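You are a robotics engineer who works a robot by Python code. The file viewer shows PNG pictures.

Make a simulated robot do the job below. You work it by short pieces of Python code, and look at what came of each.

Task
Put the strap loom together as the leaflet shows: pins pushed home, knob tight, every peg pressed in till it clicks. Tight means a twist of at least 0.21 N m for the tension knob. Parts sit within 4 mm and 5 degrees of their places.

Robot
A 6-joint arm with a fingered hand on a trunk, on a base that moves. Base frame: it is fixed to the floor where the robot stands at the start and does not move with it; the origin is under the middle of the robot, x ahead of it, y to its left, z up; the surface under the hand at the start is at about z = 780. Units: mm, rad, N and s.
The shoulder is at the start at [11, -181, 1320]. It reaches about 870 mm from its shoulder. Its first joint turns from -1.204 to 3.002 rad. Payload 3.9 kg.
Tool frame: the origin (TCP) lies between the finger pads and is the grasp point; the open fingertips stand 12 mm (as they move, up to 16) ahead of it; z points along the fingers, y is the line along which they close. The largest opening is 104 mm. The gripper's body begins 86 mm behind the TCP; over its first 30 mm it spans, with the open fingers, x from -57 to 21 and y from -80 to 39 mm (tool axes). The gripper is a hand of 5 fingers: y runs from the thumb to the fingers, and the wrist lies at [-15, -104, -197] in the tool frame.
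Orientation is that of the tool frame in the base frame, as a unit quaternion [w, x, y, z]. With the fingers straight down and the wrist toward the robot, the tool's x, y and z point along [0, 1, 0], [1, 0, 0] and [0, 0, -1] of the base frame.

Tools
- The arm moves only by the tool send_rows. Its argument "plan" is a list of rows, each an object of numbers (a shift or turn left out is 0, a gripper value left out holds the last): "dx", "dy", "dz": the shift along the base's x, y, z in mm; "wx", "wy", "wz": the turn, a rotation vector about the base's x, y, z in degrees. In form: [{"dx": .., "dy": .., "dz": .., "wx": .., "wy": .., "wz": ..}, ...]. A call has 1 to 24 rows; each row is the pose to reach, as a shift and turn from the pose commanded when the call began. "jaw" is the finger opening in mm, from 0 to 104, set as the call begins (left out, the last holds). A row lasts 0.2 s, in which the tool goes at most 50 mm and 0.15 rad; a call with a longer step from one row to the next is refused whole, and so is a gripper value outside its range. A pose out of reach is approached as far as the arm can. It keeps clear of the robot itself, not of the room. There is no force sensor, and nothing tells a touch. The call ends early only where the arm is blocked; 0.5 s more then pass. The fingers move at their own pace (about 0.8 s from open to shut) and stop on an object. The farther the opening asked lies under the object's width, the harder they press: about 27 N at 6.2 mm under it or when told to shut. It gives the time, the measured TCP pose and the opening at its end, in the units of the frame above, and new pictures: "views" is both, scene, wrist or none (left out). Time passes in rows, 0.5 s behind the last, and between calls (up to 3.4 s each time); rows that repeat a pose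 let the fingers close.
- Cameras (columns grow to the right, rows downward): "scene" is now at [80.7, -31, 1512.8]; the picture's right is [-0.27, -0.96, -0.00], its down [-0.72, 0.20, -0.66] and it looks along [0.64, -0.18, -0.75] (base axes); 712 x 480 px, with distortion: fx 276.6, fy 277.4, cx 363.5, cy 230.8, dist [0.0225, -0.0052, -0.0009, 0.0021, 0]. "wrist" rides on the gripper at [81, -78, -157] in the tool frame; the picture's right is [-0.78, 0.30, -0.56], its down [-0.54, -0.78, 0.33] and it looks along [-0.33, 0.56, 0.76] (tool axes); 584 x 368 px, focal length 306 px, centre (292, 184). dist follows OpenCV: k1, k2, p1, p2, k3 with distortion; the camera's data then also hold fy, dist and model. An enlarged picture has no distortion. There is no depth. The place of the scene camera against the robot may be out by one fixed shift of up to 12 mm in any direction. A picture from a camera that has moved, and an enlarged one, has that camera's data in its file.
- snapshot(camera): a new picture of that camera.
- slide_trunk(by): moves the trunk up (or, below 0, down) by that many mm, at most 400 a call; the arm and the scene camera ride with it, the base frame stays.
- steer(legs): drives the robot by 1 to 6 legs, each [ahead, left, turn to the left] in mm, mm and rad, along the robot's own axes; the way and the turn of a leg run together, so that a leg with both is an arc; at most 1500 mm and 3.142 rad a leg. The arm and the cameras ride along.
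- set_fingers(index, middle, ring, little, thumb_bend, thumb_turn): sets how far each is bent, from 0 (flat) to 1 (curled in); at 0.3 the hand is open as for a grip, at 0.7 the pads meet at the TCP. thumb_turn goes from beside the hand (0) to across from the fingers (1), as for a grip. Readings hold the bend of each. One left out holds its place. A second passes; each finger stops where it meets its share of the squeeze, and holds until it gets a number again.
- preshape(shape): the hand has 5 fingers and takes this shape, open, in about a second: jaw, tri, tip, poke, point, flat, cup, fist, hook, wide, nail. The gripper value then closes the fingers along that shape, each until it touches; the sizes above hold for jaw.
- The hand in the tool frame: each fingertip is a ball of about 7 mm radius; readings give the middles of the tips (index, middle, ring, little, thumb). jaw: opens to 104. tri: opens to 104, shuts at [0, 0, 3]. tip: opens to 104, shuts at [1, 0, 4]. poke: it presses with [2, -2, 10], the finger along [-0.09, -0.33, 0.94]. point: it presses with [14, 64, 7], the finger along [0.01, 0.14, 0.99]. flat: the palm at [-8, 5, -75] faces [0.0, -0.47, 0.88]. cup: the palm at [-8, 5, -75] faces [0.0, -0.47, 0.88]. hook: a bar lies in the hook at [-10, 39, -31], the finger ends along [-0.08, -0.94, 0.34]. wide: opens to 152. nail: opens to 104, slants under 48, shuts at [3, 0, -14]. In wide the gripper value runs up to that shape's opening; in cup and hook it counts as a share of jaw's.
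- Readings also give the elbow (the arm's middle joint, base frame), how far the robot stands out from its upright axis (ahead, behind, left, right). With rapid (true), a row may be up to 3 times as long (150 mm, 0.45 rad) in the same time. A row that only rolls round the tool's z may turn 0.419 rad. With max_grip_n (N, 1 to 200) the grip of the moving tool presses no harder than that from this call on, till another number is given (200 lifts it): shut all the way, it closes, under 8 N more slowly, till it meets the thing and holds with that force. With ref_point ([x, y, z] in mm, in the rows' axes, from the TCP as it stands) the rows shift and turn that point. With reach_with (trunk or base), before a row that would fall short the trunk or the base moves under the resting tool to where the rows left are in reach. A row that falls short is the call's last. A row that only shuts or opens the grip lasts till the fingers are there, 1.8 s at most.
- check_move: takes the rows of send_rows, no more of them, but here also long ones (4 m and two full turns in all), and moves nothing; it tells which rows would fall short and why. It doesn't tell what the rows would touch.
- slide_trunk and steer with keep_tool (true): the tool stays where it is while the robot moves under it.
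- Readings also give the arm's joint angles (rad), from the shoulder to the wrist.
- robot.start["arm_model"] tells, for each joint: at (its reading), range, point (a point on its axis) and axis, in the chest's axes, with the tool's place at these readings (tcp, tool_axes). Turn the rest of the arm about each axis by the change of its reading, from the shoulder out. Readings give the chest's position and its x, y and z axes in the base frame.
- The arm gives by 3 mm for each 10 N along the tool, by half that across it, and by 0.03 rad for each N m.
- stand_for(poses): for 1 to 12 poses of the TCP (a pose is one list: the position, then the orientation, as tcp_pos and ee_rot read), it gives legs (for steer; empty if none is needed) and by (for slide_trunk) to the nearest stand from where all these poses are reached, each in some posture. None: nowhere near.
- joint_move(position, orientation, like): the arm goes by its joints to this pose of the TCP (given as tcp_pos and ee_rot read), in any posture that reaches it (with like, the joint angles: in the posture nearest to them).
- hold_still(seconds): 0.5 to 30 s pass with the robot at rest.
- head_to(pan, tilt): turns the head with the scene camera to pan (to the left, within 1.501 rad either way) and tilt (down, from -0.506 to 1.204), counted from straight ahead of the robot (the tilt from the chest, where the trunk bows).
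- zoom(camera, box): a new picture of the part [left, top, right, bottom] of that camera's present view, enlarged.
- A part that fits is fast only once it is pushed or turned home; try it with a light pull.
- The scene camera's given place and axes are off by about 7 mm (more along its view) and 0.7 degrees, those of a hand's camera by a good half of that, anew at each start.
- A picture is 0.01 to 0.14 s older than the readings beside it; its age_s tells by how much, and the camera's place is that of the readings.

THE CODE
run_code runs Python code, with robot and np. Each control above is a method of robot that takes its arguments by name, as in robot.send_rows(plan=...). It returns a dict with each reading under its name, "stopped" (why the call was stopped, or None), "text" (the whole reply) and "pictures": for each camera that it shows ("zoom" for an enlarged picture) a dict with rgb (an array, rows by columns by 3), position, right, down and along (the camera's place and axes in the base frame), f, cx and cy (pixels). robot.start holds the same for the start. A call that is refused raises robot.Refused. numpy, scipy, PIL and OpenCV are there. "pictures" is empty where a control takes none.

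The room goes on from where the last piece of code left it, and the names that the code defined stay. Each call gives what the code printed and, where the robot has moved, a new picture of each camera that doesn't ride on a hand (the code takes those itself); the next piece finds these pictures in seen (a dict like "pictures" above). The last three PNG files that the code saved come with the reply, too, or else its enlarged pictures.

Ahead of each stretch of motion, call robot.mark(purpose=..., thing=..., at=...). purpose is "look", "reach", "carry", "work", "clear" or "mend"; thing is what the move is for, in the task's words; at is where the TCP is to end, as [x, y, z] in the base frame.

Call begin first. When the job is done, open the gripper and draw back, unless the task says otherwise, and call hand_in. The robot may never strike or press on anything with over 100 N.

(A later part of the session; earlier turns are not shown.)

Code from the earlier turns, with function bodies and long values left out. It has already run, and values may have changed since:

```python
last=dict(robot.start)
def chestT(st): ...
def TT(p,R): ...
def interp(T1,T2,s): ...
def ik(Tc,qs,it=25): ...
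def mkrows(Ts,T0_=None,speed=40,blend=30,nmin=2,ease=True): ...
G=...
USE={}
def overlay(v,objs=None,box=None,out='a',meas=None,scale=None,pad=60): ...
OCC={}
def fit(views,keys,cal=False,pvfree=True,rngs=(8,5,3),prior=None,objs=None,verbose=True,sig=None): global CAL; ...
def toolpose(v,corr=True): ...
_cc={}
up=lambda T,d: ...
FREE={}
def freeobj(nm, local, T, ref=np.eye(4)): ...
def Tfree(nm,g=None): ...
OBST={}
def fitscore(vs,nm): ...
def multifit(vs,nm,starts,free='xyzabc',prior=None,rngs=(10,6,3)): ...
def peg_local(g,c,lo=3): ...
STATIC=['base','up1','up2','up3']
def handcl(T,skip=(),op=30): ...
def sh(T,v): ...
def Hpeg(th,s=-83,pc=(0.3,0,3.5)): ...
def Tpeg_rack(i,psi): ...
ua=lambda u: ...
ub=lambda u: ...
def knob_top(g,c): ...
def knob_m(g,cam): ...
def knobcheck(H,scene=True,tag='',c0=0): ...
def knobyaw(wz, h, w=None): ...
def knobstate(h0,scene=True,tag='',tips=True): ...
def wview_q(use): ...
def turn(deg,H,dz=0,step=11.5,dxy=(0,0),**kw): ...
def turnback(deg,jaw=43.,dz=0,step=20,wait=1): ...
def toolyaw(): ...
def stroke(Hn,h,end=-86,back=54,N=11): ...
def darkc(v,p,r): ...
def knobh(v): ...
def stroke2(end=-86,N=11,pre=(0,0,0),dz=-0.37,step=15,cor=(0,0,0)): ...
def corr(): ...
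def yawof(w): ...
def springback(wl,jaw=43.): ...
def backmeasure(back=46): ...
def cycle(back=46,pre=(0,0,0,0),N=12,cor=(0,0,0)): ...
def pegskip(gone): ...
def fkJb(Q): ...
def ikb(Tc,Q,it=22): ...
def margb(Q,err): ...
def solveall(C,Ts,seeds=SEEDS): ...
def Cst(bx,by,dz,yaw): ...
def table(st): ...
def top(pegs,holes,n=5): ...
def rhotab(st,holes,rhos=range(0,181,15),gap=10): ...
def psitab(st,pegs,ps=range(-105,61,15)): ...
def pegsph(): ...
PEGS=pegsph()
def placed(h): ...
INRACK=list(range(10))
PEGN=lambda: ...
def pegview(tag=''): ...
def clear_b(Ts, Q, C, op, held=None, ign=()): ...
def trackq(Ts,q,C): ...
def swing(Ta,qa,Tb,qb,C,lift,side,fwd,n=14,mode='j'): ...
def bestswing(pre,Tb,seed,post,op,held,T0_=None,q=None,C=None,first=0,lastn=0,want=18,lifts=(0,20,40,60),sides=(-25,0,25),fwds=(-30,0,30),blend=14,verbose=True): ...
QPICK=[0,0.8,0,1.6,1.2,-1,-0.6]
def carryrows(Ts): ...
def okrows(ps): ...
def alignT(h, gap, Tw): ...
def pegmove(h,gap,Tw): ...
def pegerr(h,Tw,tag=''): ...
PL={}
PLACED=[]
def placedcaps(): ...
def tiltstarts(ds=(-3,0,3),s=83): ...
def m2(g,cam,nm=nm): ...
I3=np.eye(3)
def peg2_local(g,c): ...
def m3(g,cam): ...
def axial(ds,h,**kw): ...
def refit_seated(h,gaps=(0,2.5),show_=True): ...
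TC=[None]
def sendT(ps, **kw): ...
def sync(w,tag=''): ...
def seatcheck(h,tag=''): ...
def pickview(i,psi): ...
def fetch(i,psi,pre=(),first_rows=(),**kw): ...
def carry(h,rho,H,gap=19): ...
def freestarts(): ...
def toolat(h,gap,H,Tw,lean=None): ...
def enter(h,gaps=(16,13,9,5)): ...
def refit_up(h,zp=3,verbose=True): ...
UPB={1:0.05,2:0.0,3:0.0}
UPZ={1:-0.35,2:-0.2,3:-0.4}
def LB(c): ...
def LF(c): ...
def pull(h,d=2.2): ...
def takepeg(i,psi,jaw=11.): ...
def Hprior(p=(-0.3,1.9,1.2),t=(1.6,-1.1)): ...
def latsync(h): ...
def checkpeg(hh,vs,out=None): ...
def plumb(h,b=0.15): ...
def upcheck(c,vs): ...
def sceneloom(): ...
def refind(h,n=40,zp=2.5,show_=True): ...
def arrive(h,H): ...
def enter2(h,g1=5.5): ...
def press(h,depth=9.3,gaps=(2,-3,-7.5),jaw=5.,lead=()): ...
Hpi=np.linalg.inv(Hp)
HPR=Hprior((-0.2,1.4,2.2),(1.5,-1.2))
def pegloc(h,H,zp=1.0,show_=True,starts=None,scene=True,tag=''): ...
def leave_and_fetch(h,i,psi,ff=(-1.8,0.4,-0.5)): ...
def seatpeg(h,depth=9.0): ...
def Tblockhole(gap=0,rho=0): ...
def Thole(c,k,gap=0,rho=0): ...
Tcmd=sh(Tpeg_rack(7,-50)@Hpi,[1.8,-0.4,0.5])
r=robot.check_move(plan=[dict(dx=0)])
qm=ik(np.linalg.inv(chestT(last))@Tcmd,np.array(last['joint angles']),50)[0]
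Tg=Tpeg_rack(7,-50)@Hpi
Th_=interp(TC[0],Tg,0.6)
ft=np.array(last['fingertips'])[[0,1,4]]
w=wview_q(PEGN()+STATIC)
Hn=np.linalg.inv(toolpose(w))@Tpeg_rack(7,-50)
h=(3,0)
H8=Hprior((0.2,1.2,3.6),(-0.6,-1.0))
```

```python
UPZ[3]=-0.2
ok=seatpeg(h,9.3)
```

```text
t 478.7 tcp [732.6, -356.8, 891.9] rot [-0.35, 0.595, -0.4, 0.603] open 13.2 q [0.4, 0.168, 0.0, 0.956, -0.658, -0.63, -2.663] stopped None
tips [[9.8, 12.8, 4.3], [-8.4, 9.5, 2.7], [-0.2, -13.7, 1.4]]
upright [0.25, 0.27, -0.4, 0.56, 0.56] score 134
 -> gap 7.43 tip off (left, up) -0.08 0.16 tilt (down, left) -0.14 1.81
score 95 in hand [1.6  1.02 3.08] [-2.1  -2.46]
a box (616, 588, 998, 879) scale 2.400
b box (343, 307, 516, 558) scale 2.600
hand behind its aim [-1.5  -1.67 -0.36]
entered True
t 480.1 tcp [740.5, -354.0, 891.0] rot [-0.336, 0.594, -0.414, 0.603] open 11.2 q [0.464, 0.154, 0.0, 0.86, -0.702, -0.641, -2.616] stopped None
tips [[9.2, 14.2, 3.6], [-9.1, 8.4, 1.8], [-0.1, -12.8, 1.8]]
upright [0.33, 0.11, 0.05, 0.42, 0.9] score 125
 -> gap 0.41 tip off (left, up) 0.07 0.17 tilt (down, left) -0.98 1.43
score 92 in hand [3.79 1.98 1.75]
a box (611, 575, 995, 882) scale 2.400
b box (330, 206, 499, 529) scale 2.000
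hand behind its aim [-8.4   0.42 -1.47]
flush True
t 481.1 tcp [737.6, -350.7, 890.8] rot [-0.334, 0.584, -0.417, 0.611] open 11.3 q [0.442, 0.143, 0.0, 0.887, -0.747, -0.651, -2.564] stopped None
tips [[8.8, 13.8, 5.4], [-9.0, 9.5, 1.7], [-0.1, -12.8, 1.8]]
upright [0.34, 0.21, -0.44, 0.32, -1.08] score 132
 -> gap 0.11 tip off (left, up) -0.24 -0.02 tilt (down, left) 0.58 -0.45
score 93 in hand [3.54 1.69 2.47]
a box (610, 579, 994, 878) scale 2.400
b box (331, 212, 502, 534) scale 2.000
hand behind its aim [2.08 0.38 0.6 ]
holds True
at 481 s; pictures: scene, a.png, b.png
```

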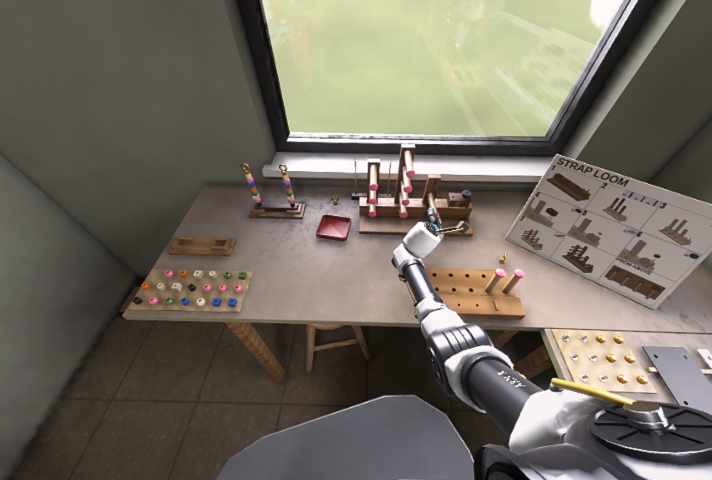

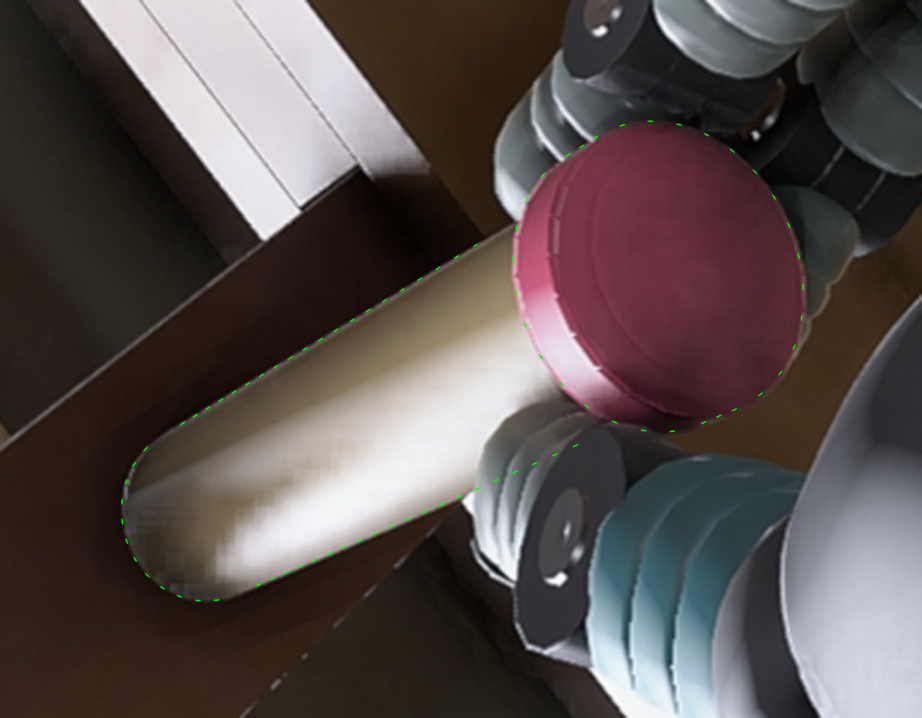

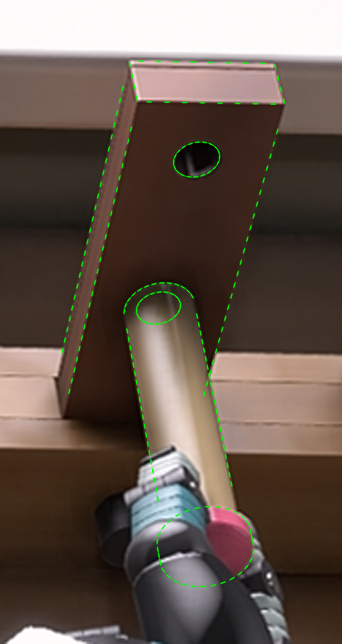

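```python
latsync(h);PL['H'][:3,3]-=PL['H'][:3,2]*0.6
print(trackq([toolat(h,g_,PL['H'],PL['T'],LB(3)) for g_ in(0,-5,-11)],np.array(last['joint angles']),chestT(last))[1:])
print(press(h,10.5,gaps=(-2,-7.5),jaw=None))
```

```text
(np.float64(0.09862859075143414), np.float64(0.21795652474394395))
t 482.2 tcp [743.9, -351.8, 889.5] rot [-0.33, 0.595, -0.421, 0.6] open 11.5 q [0.487, 0.148, 0.0, 0.833, -0.702, -0.654, -2.613] stopped None
tips [[9.6, 12.6, 3.8], [-8.4, 7.1, 0.8], [-1.6, -12.7, 1.8]]
upright [0.13, 0.06, 0.07, 0.23, 0.93] score 130
 -> gap 0.46 tip off (left, up) -0.15 0.34 tilt (down, left) -0.90 0.12
score 97 in hand [ 4.28  0.73 -1.65]
a box (608, 574, 1003, 884) scale 2.400
b box (330, 206, 499, 529) scale 2.000
hand behind its aim [-7.64  0.02 -2.67]
True
at 482 s; pictures: scene, a.png, b.png
```

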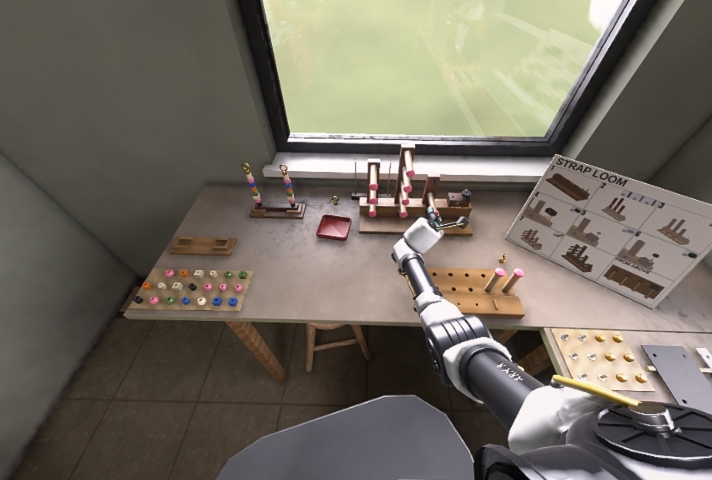

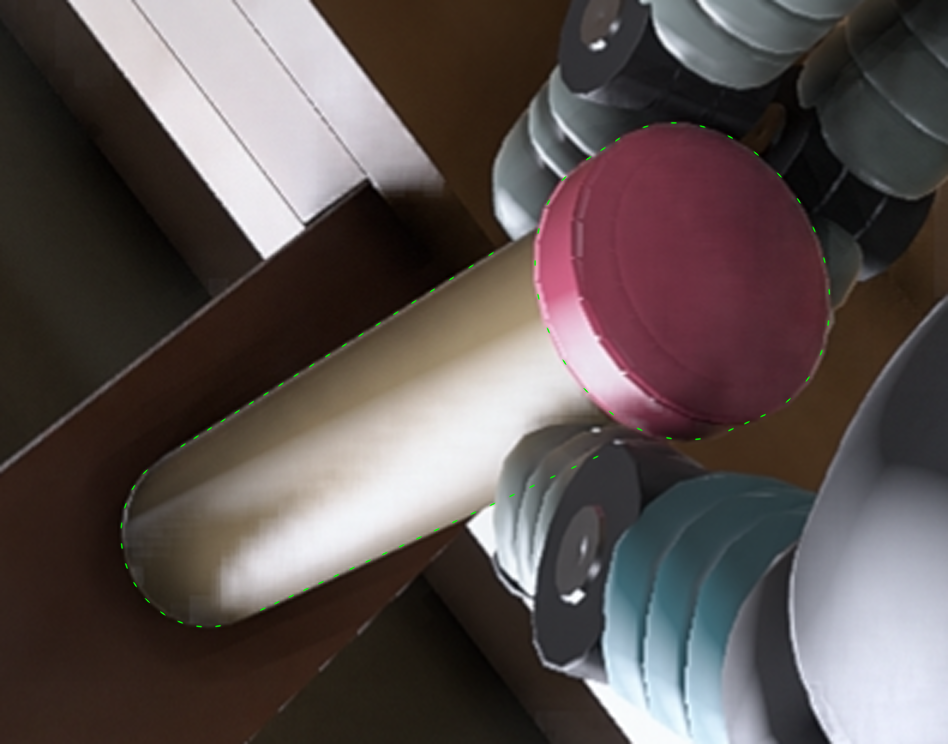

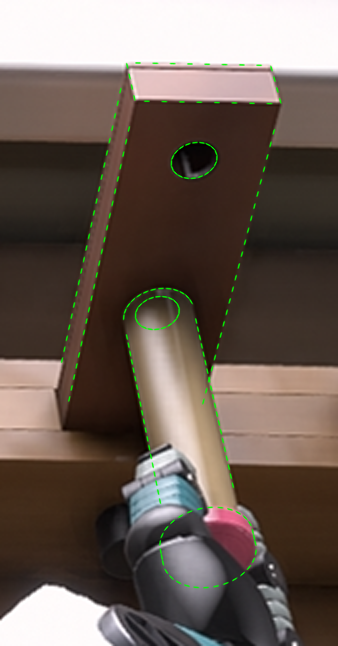

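```python
pull(h,2.4)
```

```text
t 484.2 tcp [739.1, -350.8, 886.0] rot [-0.329, 0.59, -0.419, 0.607] open 7.9 q [0.456, 0.143, 0.0, 0.862, -0.74, -0.654, -2.574] stopped None
tips [[8.0, 9.0, 3.1], [-8.7, 10.3, 4.7], [0.1, -9.4, 2.0]]
upright [0.18, -1.16, -0.1, 0.67, 0.06] score 95
 -> gap 1.90 tip off (left, up) -0.57 0.49 tilt (down, left) 1.90 0.39
score 41 in hand [ 9.66 -4.13  0.83]
a box (593, 585, 966, 888) scale 2.400
b box (333, 209, 504, 529) scale 2.000
hand behind its aim [-0.   -0.3  -1.32]
at 484 s; pictures: scene, a.png, b.png
```

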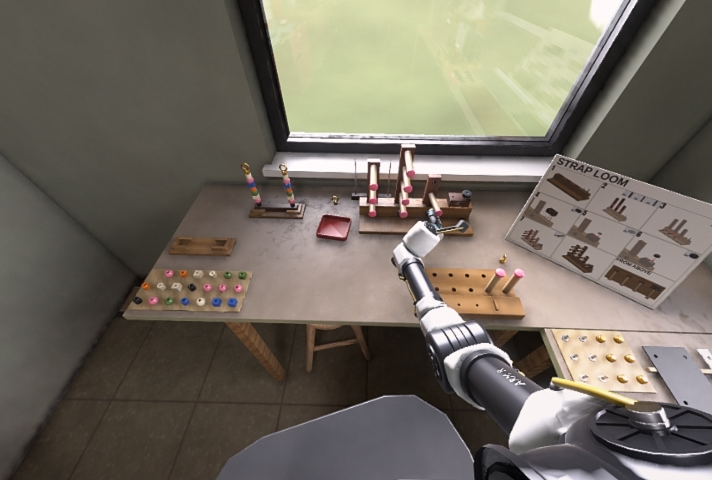

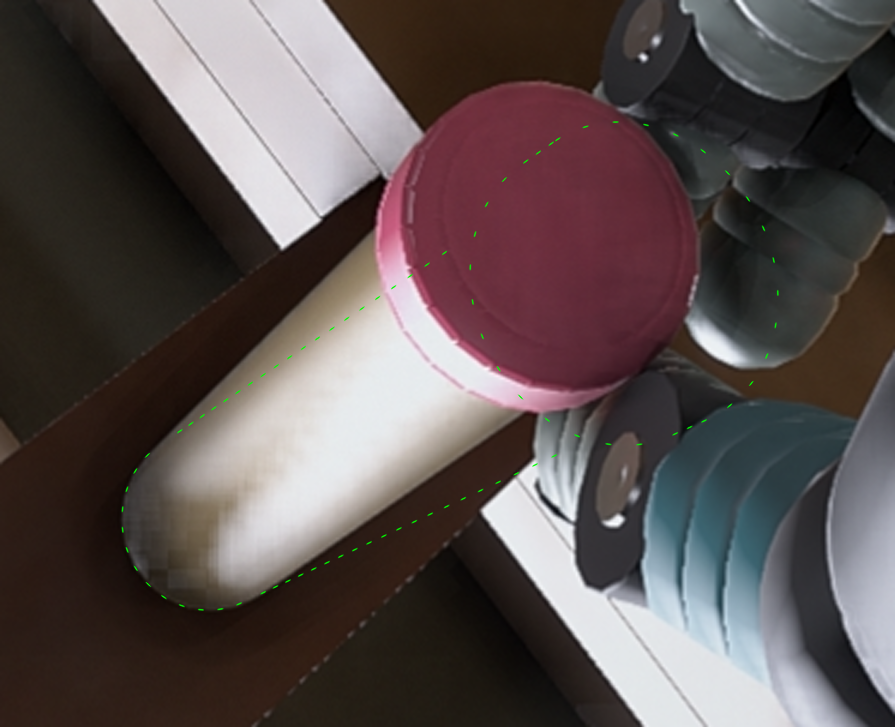

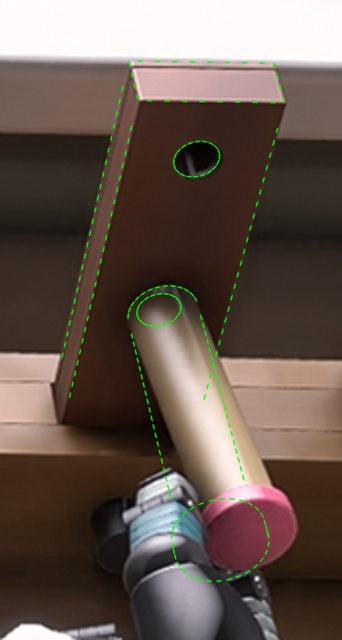

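```python
def refit_wide(h,angs=(-9,-6,-3,0,3,6,9)):
    w=PL['w'];s_=PL['s'];nm='f'+w;vs=[w,s_];ks=freeobj(nm,peg_local,Thole(*h));old={v:list(USE[v]) for v in vs}
    for v in vs: USE[v]=[nm]
    b=multifit(vs,nm,[[0,0,-1,a,b_,0] for a in angs for b_ in angs],'xyzab',prior={'x':1.5,'y':1.5,'z':3},rngs=(8,5,3))
    for v in vs: USE[v]=old[v]
    refit_up(h);print('score %.0f'%b[0],'in hand',(PL['H']@[0,0,-83,1])[:3].round(2));overlay(w,[nm],out='a',pad=50,scale=2.4);overlay(s_,[nm,f'up{h[0]}'],out='b',pad=30,scale=2.6)
G['up3_y']=0.15;G['up3_a']=0.3
refit_wide(h);print(last['fingertips'])
```

```text
upright [0.27, -1.15, -0.08, 0.74, 0.0] score 94
 -> gap 2.11 tip off (left, up) 0.62 -0.17 tilt (down, left) 4.59 4.51
score 114 in hand [16.59 -5.    1.25]
a box (593, 569, 932, 888) scale 2.400
b box (333, 209, 511, 523) scale 2.600
[[8.0, 9.0, 3.1], [-8.7, 10.3, 4.7], [-25.4, -6.7, -58.5], [-37.6, -8.0, -65.0], [0.1, -9.4, 2.0]]
at 484 s; pictures: a.png, b.png
```

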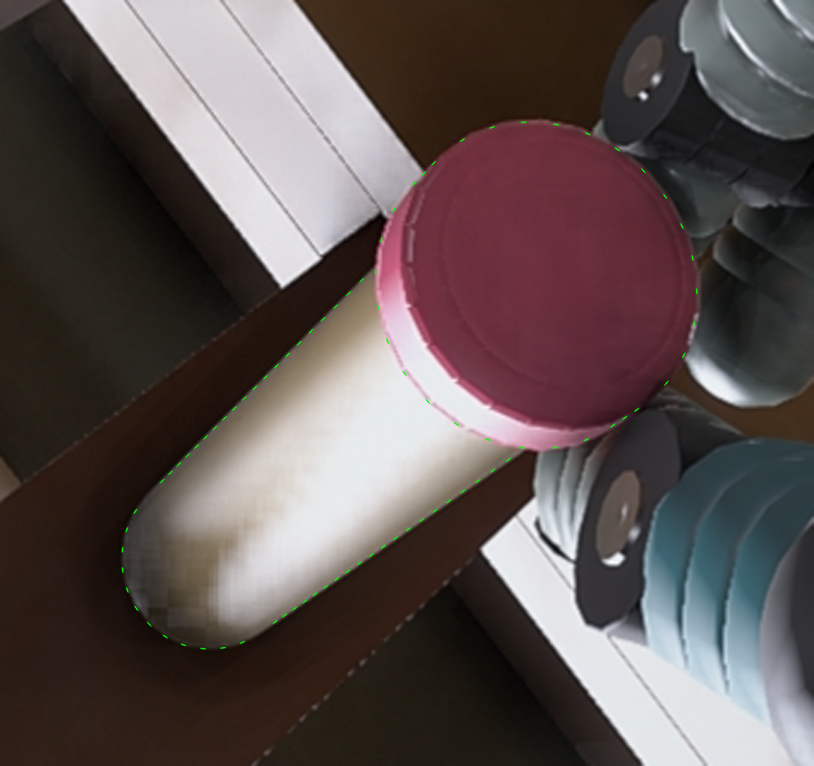

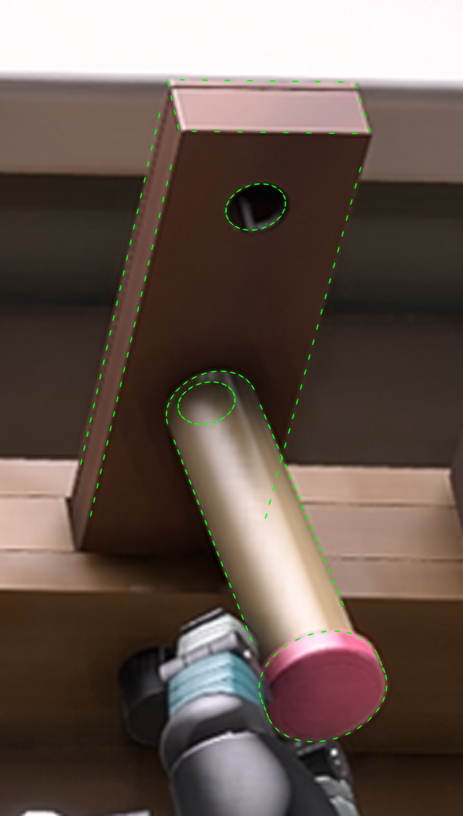

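```python
def refit_up(h,zp=3,verbose=True):
    w=PL['w'];s_=PL['s'];nm='f'+w;ks=FREE[nm][2];c=h[0];vs=[v for v in(w,s_) if v]
    if c:
        ku=[f'up{c}_{x}' for x in 'xyzabc'];g0_={k:G[k] for k in ku};best=None
        for v in vs: OCC[v]=placedcaps()+[((Tfree(nm)@[0,0,-3,1])[:3],(Tfree(nm)@[0,0,-96,1])[:3],11)]
        for b0 in(-0.9,-0.3,0.4,1.0):
          for c0 in(-0.8,0,0.8):
            G.update(g0_);G[ku[4]]=b0+UPB[c];G[ku[2]]=UPZ[c]+0.2*b0;G[ku[5]]=c0;G[ku[1]]=0.15-0.4*c0
            fit(vs,ku,objs=[f'up{c}'],pvfree=False,rngs=(4,3),prior={ku[0]:(g0_[ku[0]],0.15),ku[1]:(G[ku[1]],0.4),ku[2]:(G[ku[2]],0.25),ku[3]:(0.2,0.8),ku[4]:(G[ku[4]],1),ku[5]:(c0,0.6)},verbose=False);sc=fitscore(vs,f'up{c}')
            if best is None or sc>best[0]: best=(sc,{k:G[k] for k in ku})
        G.update(best[1])
        for v in vs: OCC[v]=placedcaps()
        fit(vs,ku+ks[:5],rngs=(3,3),prior={**{k:(G[k],0.4) for k in ku},ku[0]:(G[ku[0]],0.15),ku[2]:(G[ku[2]],0.2),ks[2]:(0,zp)},verbose=False)
        if verbose: print('upright',[round(G[k],2) for k in ku],'score %.0f'%best[0])
    PL['T']=Tfree(nm);PL['H']=np.linalg.inv(toolpose(w))@PL['T'];PL['e']=pegerr(h,PL['T'],' ->');return PL['T'],PL['H']
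refit_up(h);overlay(PL['s'],['f'+PL['w'],'up3'],out='c',pad=30,scale=2.6)
Tk=PL['T'];pg=(Tk@[0,0,-83,1])[:3];sync(PL['w']);Tc=TC[0].copy()
Hc=Hpeg(0,pc=(0.3,2.2,3.0));Tg=Thole(*h,0,64)@np.linalg.inv(Hc);Tg[:3,3]+=pg-(Thole(*h)@[0,0,-83,1])[:3]
print((np.linalg.inv(Tc)@Tg)[:3,3]);ps=[Tc,interp(Tc,Tg,0.4),Tg];assert okrows(ps)
robot.mark(purpose='mend',thing='peg',at=[float(v) for v in Tg[:3,3].round()])
sendT(ps,jaw=42.)
pegloc(h,np.linalg.inv(TC[0])@Tk,zp=3,show_=False);refit_wide(h);sync(PL['w'])
```

```text
upright [0.28, 0.41, -0.3, 1.12, -0.18, -0.64] score 148
 -> gap 2.03 tip off (left, up) 0.17 -0.18 tilt (down, left) 4.78 4.13
c box (332, 209, 511, 523) scale 2.600
 landed off [ 0.04 -0.27 -1.28] [-0.3   0.05 -0.21]
[16.746 -6.912 -1.363]
t 486.1 tcp [736.4, -363.0, 899.9] rot [-0.369, 0.589, -0.388, 0.605] open 41.2 q [0.389, 0.192, 0.0, 0.976, -0.621, -0.581, -2.683] stopped None
tips [[9.1, 27.9, 3.8], [-10.0, 28.0, 4.0], [0.1, -28.7, 3.1]]
upright [0.15, 0.07, -0.07, 0.13, -0.54, 0.07] score 150
 -> gap 2.00 tip off (left, up) 0.11 0.04 tilt (down, left) 1.49 2.98
score 91 in hand [-6.14  5.85  0.98]
a box (657, 587, 1038, 861) scale 2.400
b box (331, 210, 501, 533) scale 2.600
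 landed off [0.26 0.35 0.01] [0.09 0.03 0.05]
at 486 s; pictures: scene, c.png, a.png, b.png
```

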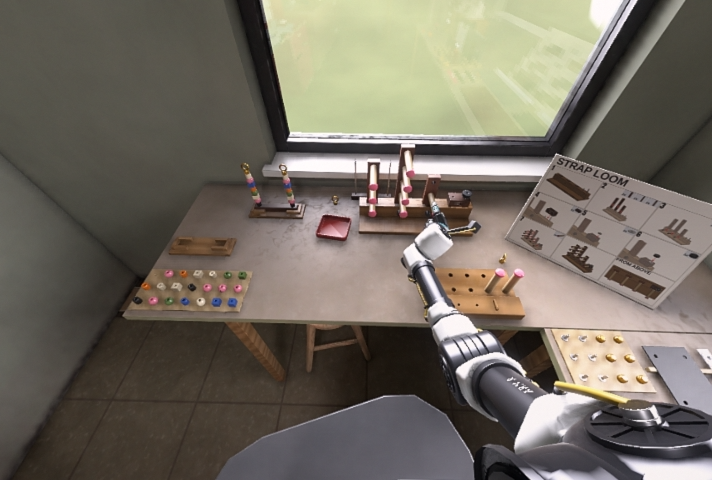

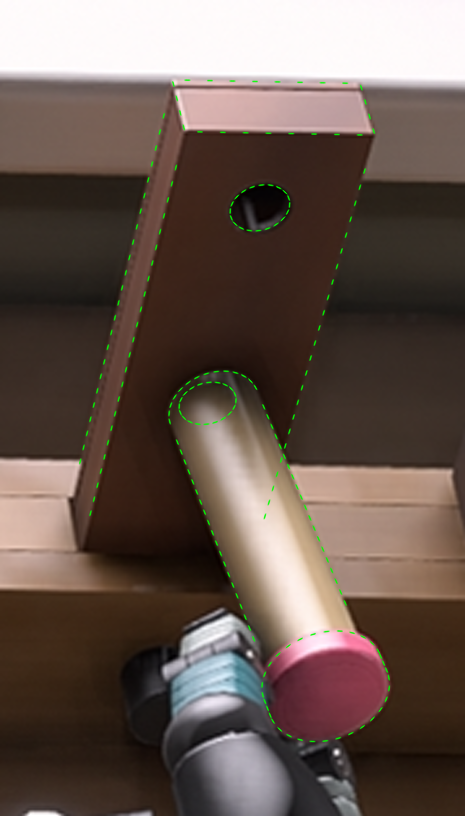

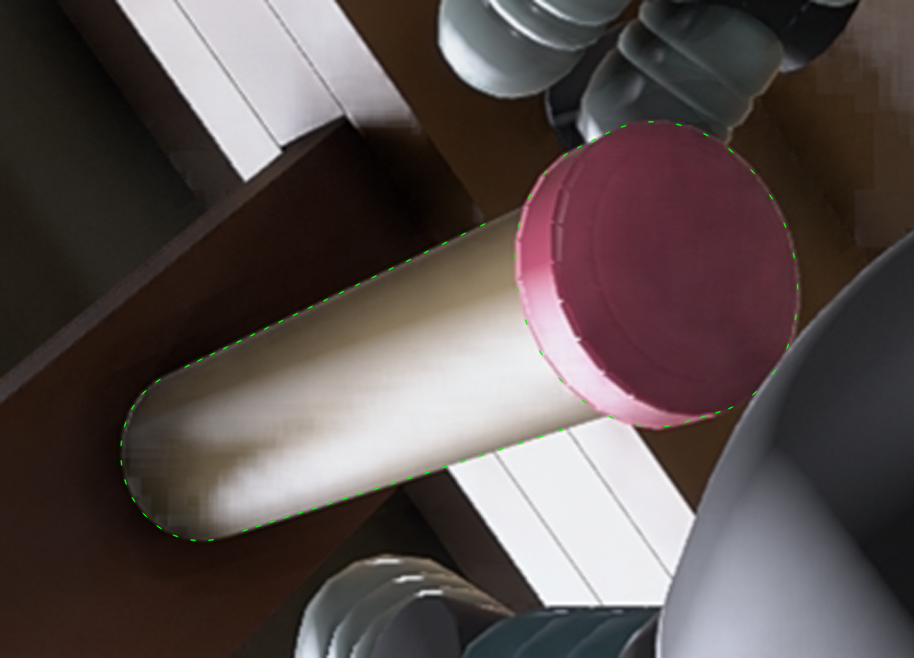

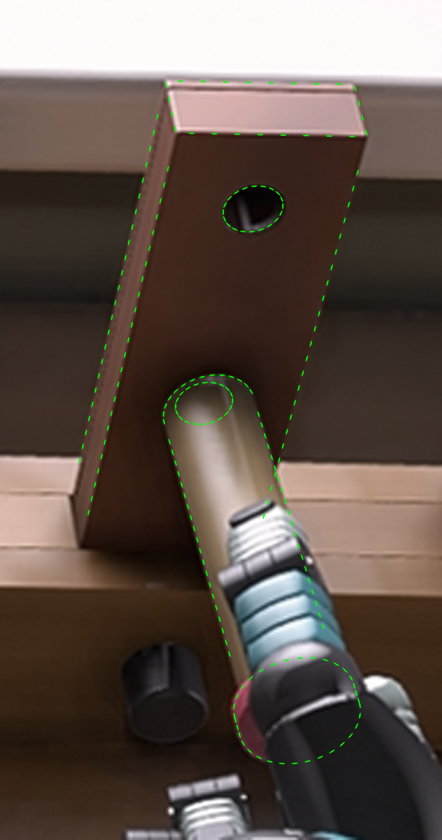

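```python
Tk=PL['T'];pg=(Tk@[0,0,-83,1])[:3];Tc=TC[0].copy()
Tg=Thole(*h,0,64)@np.linalg.inv(Hc);Tg[:3,3]+=pg-(Thole(*h)@[0,0,-83,1])[:3]
sendT([interp(Tc,Tg,0.6),Tg])
H=Hpeg(0,pc=(0.3,2.2,2.6));Tw=Tg@H
ps=[Tg,Tg,toolat(h,2.0,H,Tw,LF(3)),toolat(h,5.0,H,Tw,LF(3))];assert okrows(ps);sendT(ps,jaw=11.);G['up3_b'],G['up3_z']=LF(3)
pegloc(h,H,starts=tiltstarts(),zp=3,show_=False);refind(h,zp=3);print('hand behind its aim',(toolpose(PL['w'])[:3,3]-TC[0][:3,3]).round(2))
```

```text
t 487.0 tcp [735.3, -358.8, 894.8] rot [-0.36, 0.587, -0.388, 0.613] open 41.2 q [0.398, 0.178, 0.0, 0.932, -0.717, -0.572, -2.599] stopped None
t 489.0 tcp [734.0, -354.5, 891.9] rot [-0.361, 0.585, -0.387, 0.614] open 14.0 q [0.393, 0.171, 0.0, 0.929, -0.745, -0.565, -2.573] stopped None
tips [[8.5, 13.9, 3.9], [-9.1, 13.8, 4.3], [-0.4, -13.3, 2.6]]
upright [0.32, -0.57, -0.39, 0.26, -0.88, 1.09] score 125
 -> gap 2.01 tip off (left, up) -0.04 0.34 tilt (down, left) -0.42 0.57
score 100 in hand [-0.68  3.03  3.26] [-0.43 -0.65]
a box (623, 588, 1009, 863) scale 2.400
b box (341, 304, 508, 558) scale 2.600
hand behind its aim [ 1.75 -0.53  0.96]
at 489 s; pictures: scene, a.png, b.png
```

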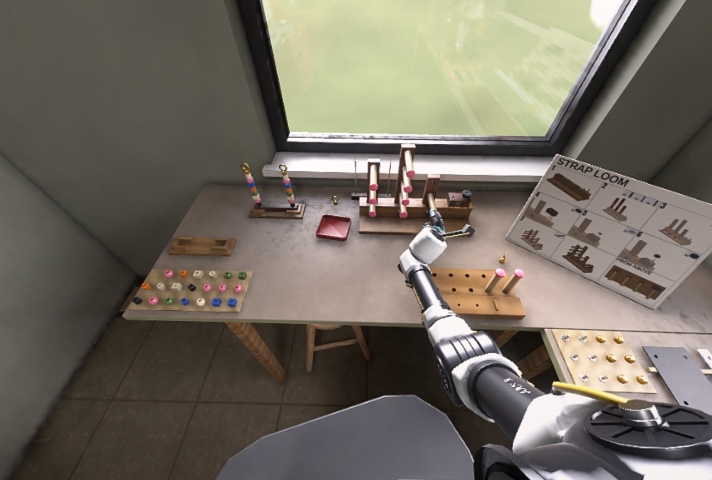

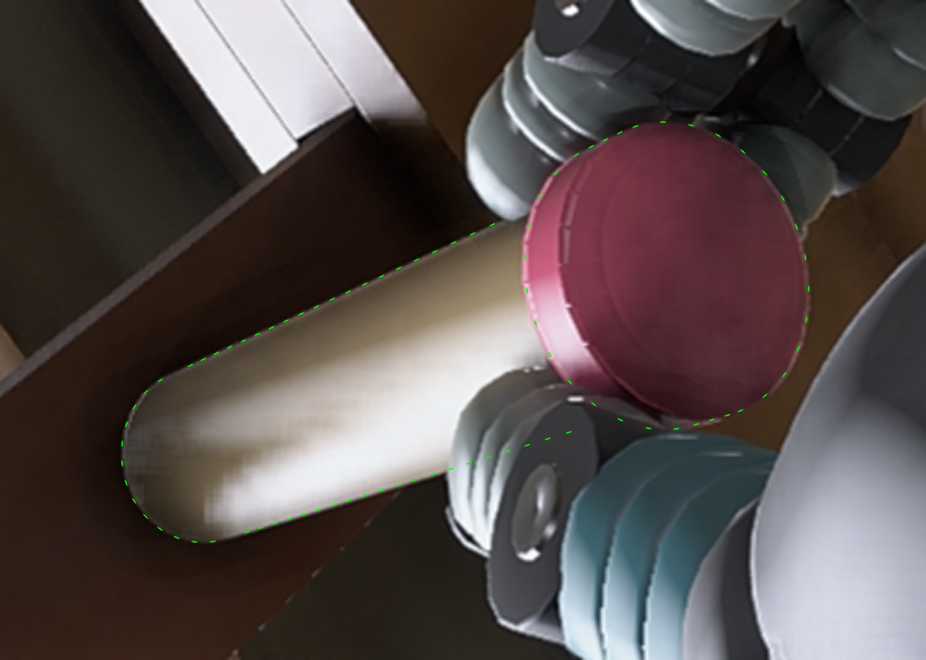

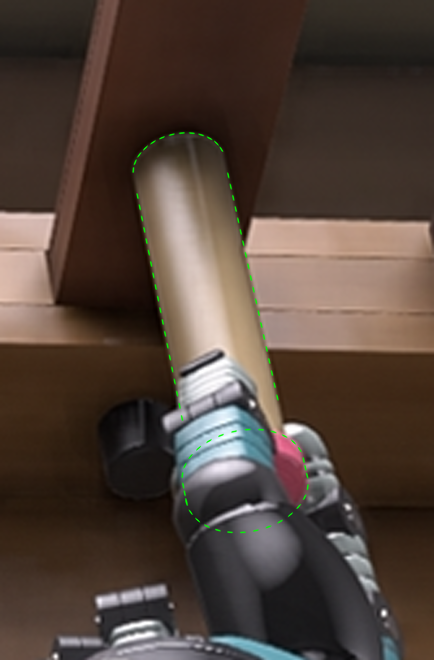

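```python
latsync(h);H=PL['H'].copy();H[:3,3]+=H[:3,2]*0.5;Tw=PL['T']
ps=[toolat(h,g_,H,Tw) for g_ in(8,13,17)];assert okrows(ps);sendT(ps)
pegloc(h,H,starts=tiltstarts(),zp=3,show_=False);refind(h,zp=3);print('hand behind its aim',(toolpose(PL['w'])[:3,3]-TC[0][:3,3]).round(2))
```

```text
t 490.1 tcp [718.8, -353.3, 892.0] rot [-0.356, 0.586, -0.392, 0.613] open 14.1 q [0.342, 0.161, 0.0, 1.018, -0.712, -0.616, -2.609] stopped None
tips [[9.2, 13.1, 3.9], [-10.3, 13.8, 3.6], [-0.4, -11.4, 2.0]]
upright [0.21, -0.25, -0.13, 0.3, -0.08, 0.12] score 145
 -> gap 20.00 tip off (left, up) 3.41 0.78 tilt (down, left) -0.79 0.95
score 93 in hand [-0.84  2.92  3.01] [-1.27 -1.32]
a box (626, 587, 1010, 868) scale 2.400
b box (341, 323, 510, 579) scale 2.600
hand behind its aim [-1.16  0.39  0.88]
at 490 s; pictures: scene, a.png, b.png
```

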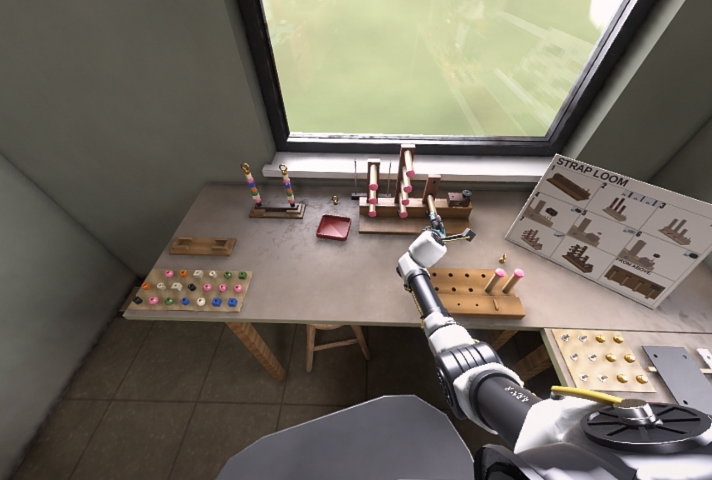

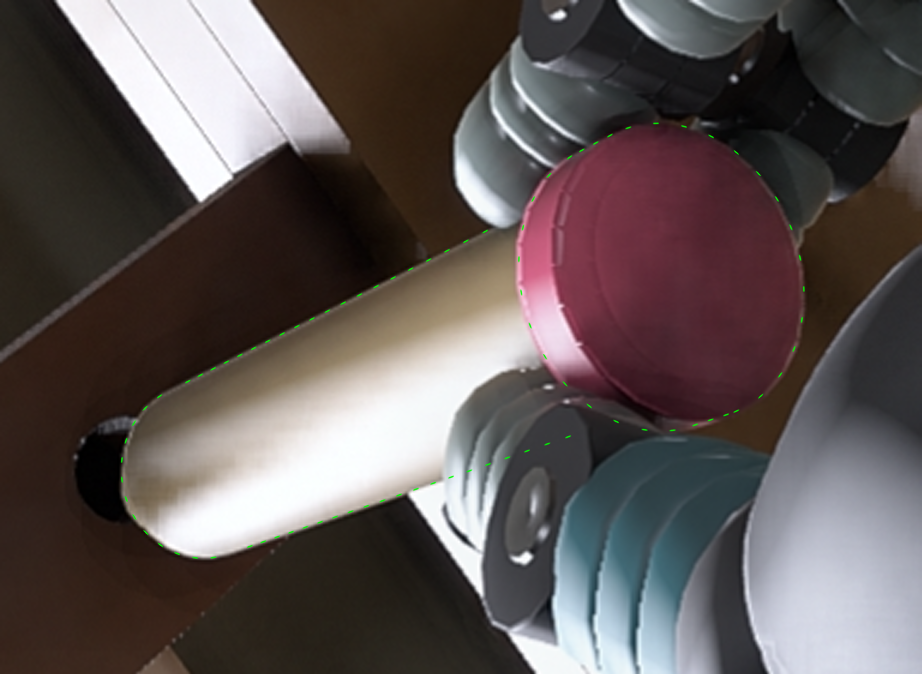

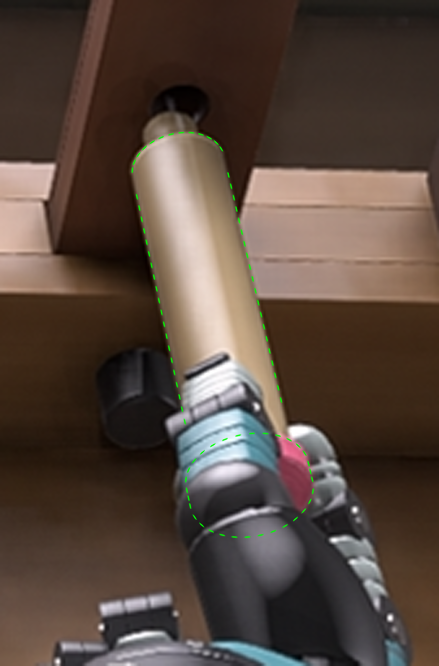

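```python
def press(h,depth=9.3,gaps=(2,-3,-7.5),jaw=7.,ff=(0,0,0)):
    H=PL['H'];Tw=PL['T'];L=LB(h[0]) if h[0] else None;gs=(*gaps,-depth)
    ps=[sh(toolat(h,g_,H,Tw,L),np.array(ff)*np.clip((5-g_)/12,0,1)) for g_ in gs];assert okrows(ps)
    robot.mark(purpose='work',thing='peg',at=[float(v) for v in toolat(h,0,H,Tw,L)[:3,3].round()]);sendT(ps,**({} if jaw is None else dict(jaw=jaw)))
    if h[0]: G[f'up{h[0]}_b'],G[f'up{h[0]}_z']=L
    pegloc(h,H@TT([0,0,-1.5],I3),zp=3,show_=False);refit_seated(h,gaps=(0,2.5,5));Tt=toolpose(PL['w']);print('hand behind its aim',(Tt[:3,3]-TC[0][:3,3]).round(2))
    return PL['e'][0]<0.7
sync(PL['w'])
ok=enter2(h);print('entered',ok)
if ok: latsync(h);print(press(h,9.5,jaw=7.5,ff=(0,0,1.5)))
```

```text
landed off [-1.16  0.39  0.88] [-0.01  0.24 -0.07]
t 491.6 tcp [731.7, -355.2, 894.1] rot [-0.346, 0.59, -0.403, 0.608] open 14.6 q [0.407, 0.162, 0.0, 0.948, -0.689, -0.637, -2.632] stopped None
tips [[9.1, 12.8, 4.0], [-8.4, 14.6, 2.6], [-0.4, -12.8, 1.6]]
upright [0.3, -0.18, 0.04, 0.3, 0.82, -0.01] score 127
 -> gap 6.48 tip off (left, up) -0.15 0.18 tilt (down, left) -0.20 0.23
score 96 in hand [-0.65  2.6   2.99] [-1.51 -1.4 ]
a box (626, 588, 1009, 870) scale 2.400
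b box (344, 306, 511, 556) scale 2.600
hand behind its aim [-1.3  -0.59 -0.69]
entered True
t 492.9 tcp [740.9, -356.7, 894.8] rot [-0.341, 0.594, -0.407, 0.604] open 13.8 q [0.456, 0.162, 0.0, 0.881, -0.682, -0.632, -2.641] stopped None
tips [[9.8, 11.8, 4.5], [-10.6, 14.5, 3.3], [-0.6, -9.7, 1.5]]
upright [0.22, -0.21, 0.12, 0.18, 0.98, -0.03] score 134
 -> gap 0.27 tip off (left, up) -0.16 0.27 tilt (down, left) -1.44 0.25
score 99 in hand [-1.79  4.41  1.38]
a box (627, 580, 1021, 873) scale 2.400
b box (330, 206, 499, 530) scale 2.000
hand behind its aim [-8.19 -0.34 -1.44]
True
at 493 s; pictures: scene, a.png, b.png
```

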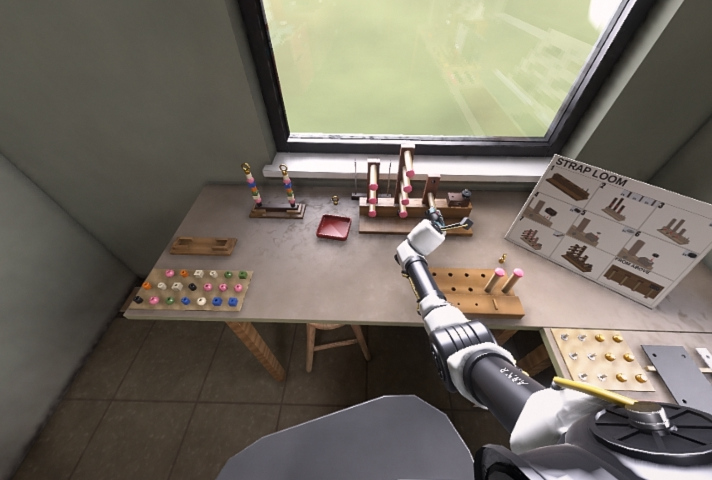

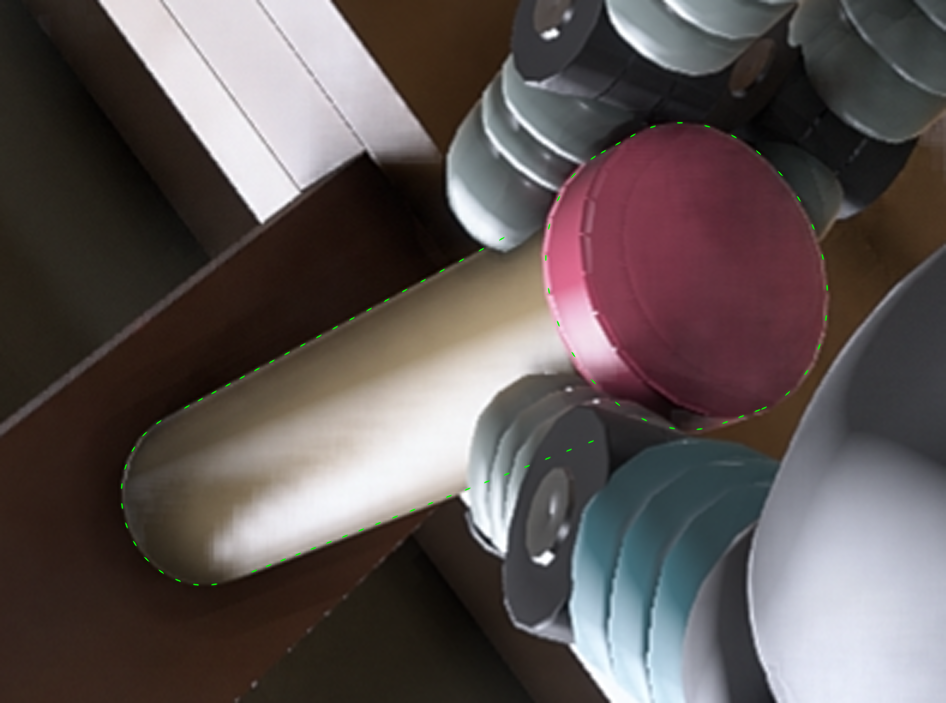

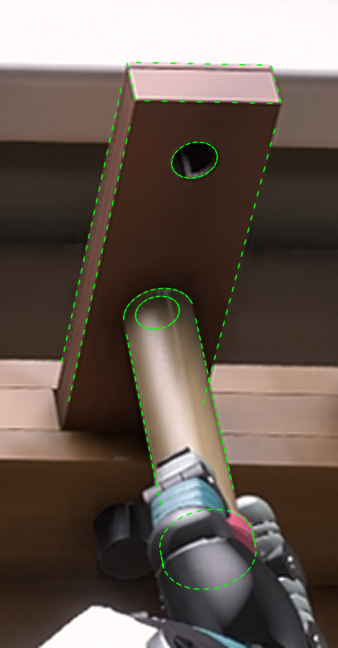

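```python
pull(h,2.2)
```

```text
t 493.9 tcp [736.9, -354.5, 894.7] rot [-0.342, 0.593, -0.406, 0.605] open 14.0 q [0.424, 0.159, 0.0, 0.93, -0.682, -0.644, -2.642] stopped None
tips [[8.6, 11.8, 2.7], [-10.5, 14.8, 4.1], [-0.8, -10.6, 0.7]]
upright [0.17, 0.08, -0.29, 0.3, -0.91, -0.03] score 129
 -> gap 0.09 tip off (left, up) -0.27 0.15 tilt (down, left) -0.39 -0.34
score 96 in hand [-2.02  4.59  2.62]
a box (622, 582, 1018, 872) scale 2.400
b box (332, 212, 503, 536) scale 2.000
hand behind its aim [ 1.58  0.23 -0.22]
at 494 s; pictures: scene, a.png, b.png
```

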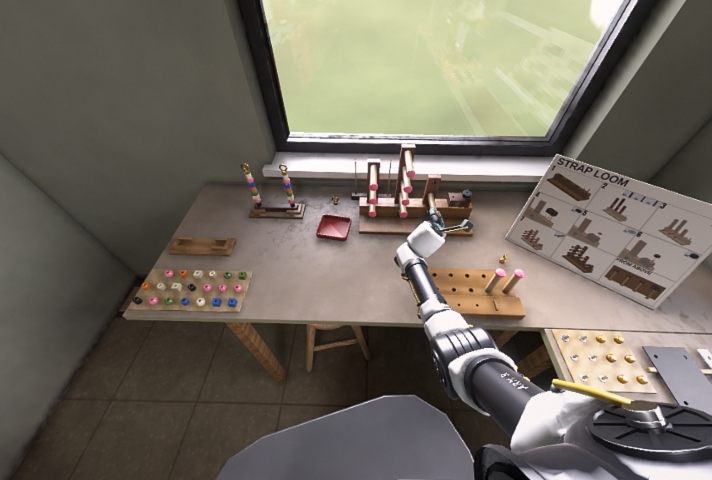

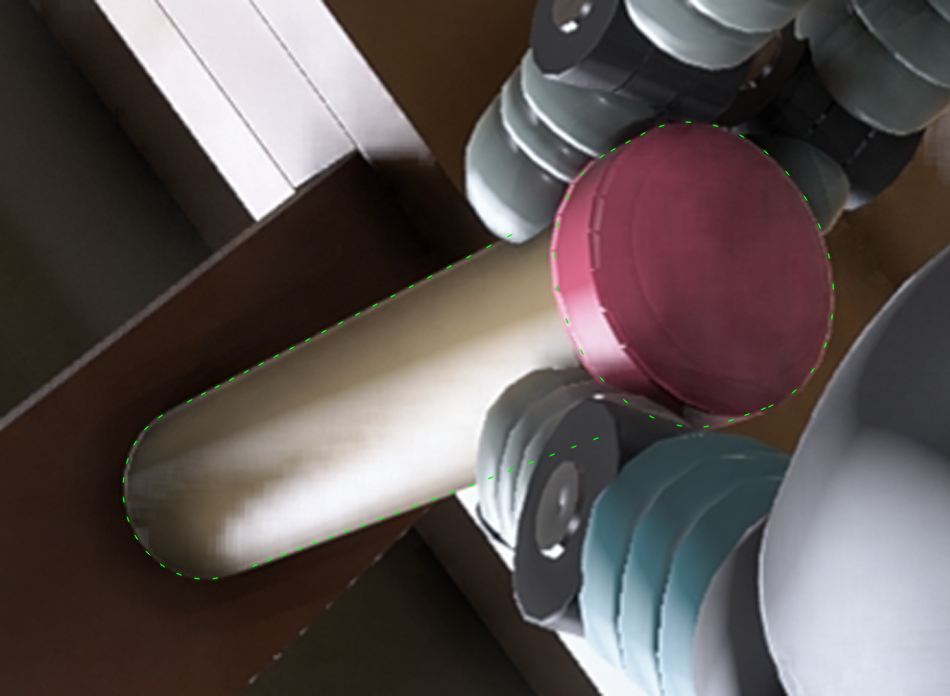

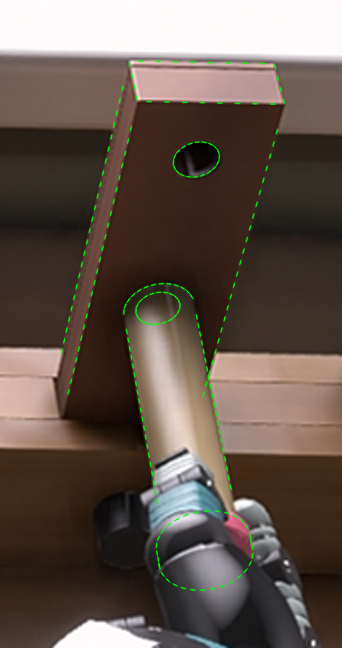

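```python
z=PL['T'][:3,2];latsync(h);Tc=TC[0].copy();PLACED.append(h);placed(h)
fr=[sh(Tc,-z*0.5),sh(Tc,-z*13),sh(Tc,-z*34)];assert okrows(fr)
robot.mark(purpose='clear',thing='peg',at=[float(v) for v in fr[-1][:3,3].round()]);sendT(fr,jaw=40.)
pegloc(h,np.linalg.inv(TC[0])@PL['T'],zp=3,show_=False);refit_seated(h);sync(PL['w'])
C=chestT(last)
for i,gone in[(8,[8]),(9,[8,9])]:
    for psi in(-50,-45,-40,-35,-30,-20):
        Tg=Tpeg_rack(i,psi)@Hpi;print(i,psi,solveall(C,[up(Tg,d) for d in(0,25,36,48)],[QPICK,[0,1.2,0,1.5,1.9,-0.7,-1]])[0].round(2),handcl(Tg,pegskip(gone),40))
```

```text
t 495.9 tcp [703.2, -351.8, 892.3] rot [-0.343, 0.593, -0.406, 0.605] open 41.8 q [0.3, 0.152, 0.0, 1.121, -0.646, -0.712, -2.684] stopped None
tips [[8.9, 27.1, 4.3], [-9.4, 26.7, 4.3], [-0.2, -28.1, 3.1]]
upright [0.17, -0.25, -0.52, 0.27, -1.03, 0.15] score 130
 -> gap 0.92 tip off (left, up) 0.99 -2.93 tilt (down, left) 2.09 0.27
score 16 in hand [-2.13  2.35 36.02]
a box (586, 629, 925, 887) scale 2.400
b box (331, 212, 502, 535) scale 2.000
 landed off [1.34 0.03 0.89] [ 0.04  0.15 -0.12]
8 -50 [0.23 0.14 0.08 0.02] (11, 'cap9')
8 -45 [0.23 0.17 0.13 0.07] (8, 'cap9')
8 -40 [0.24 0.19 0.16 0.12] (4, 'cap9')
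8 -35 [0.25 0.21 0.18 0.15] (1, 'cap9')
8 -30 [0.25 0.22 0.2  0.18] (-2, 'cap9')
8 -20 [0.25 0.24 0.23 0.21] (-5, 'cap9')
9 -50 [0.2  0.13 0.09 0.04] (62, 'rack2')
9 -45 [0.21 0.16 0.13 0.09] (62, 'rack2')
9 -40 [0.22 0.18 0.16 0.13] (62, 'rack2')
9 -35 [0.22 0.19 0.18 0.16] (62, 'rack2')
9 -30 [0.22 0.2  0.19 0.18] (63, 'rack2')
9 -20 [0.21 0.21 0.2  0.2 ] (64, 'rack2')
at 496 s; pictures: scene, a.png, b.png
```

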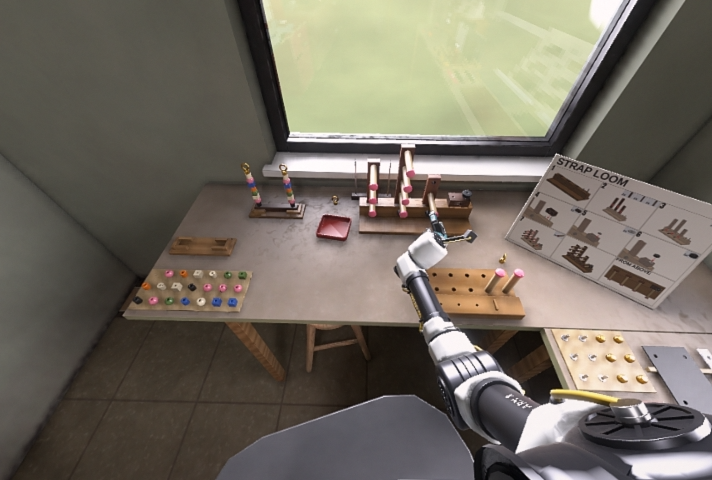

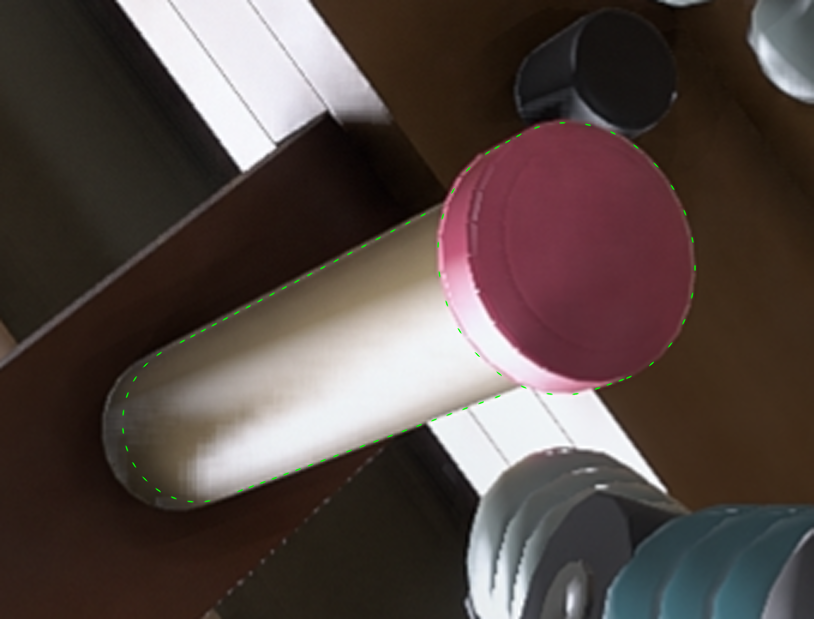

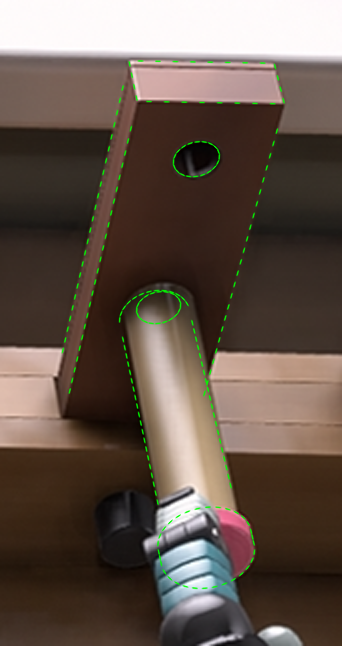

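```python
PLACED.remove(h)
for v in(PL['w'],PL['s']): OCC[v]=placedcaps()
refit_seated(h,show_=False);PLACED.append(h)
def fetch(i,psi,hov=38,ff=(-1.0,0.3,-0.3),pre=10):
    Tg=Tpeg_rack(i,psi)@Hpi;T_=TC[0].copy();z=T_[:3,2]
    b=bestswing([sh(T_,-z*pre)],up(Tg,hov),QPICK,[up(Tg,20),Tg],40,None,T0_=T_,first=0,lastn=2,want=12,blend=10,lifts=(0,20,40,60),sides=(-25,0,25),fwds=(0,30,60))
    ps=mkrows(b[1],T_,speed=47,blend=10)
    dn=[p for p in np.array([interp(a,b_,s) for a,b_ in zip(ps[-5:-1],ps[-4:]) for s in(0.33,0.66,1)])]
    Q,we,m=trackq(ps[:-4]+dn,np.array(last['joint angles']),chestT(last));c2=clear_b(dn,Q[-len(dn):],chestT(last),40);print('last rows',[(p[:3,3]-Tg[:3,3]).round(0).tolist() for p in ps[-4:]],c2,'margin %.2f'%m)
    return ps,b,c2
ps,b,c2=fetch(8,-44)
```

```text
upright [0.15, -0.21, -0.4, 0.3, -0.98, 0.13] score 130
 -> gap 0.72 tip off (left, up) -0.05 0.31 tilt (down, left) 0.23 -0.27
score 125 in hand [-1.82  2.24 35.96]
{'mode': 'c', 'lift': 0, 'side': 0, 'fwd': 0, 'n': 24, 'cl': (12.7, ('cap8', 'hand', 20)), 'm': np.float64(0.14), 'dq': np.float64(0.24)}
last rows [[13.0, 9.0, 36.0], [3.0, 2.0, 38.0], [-0.0, 0.0, 16.0], [-0.0, 0.0, -0.0]] (5.2, ('cap8', 'hand', 7)) margin 0.15
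at 496 s; pictures: none, as the robot has not moved
```

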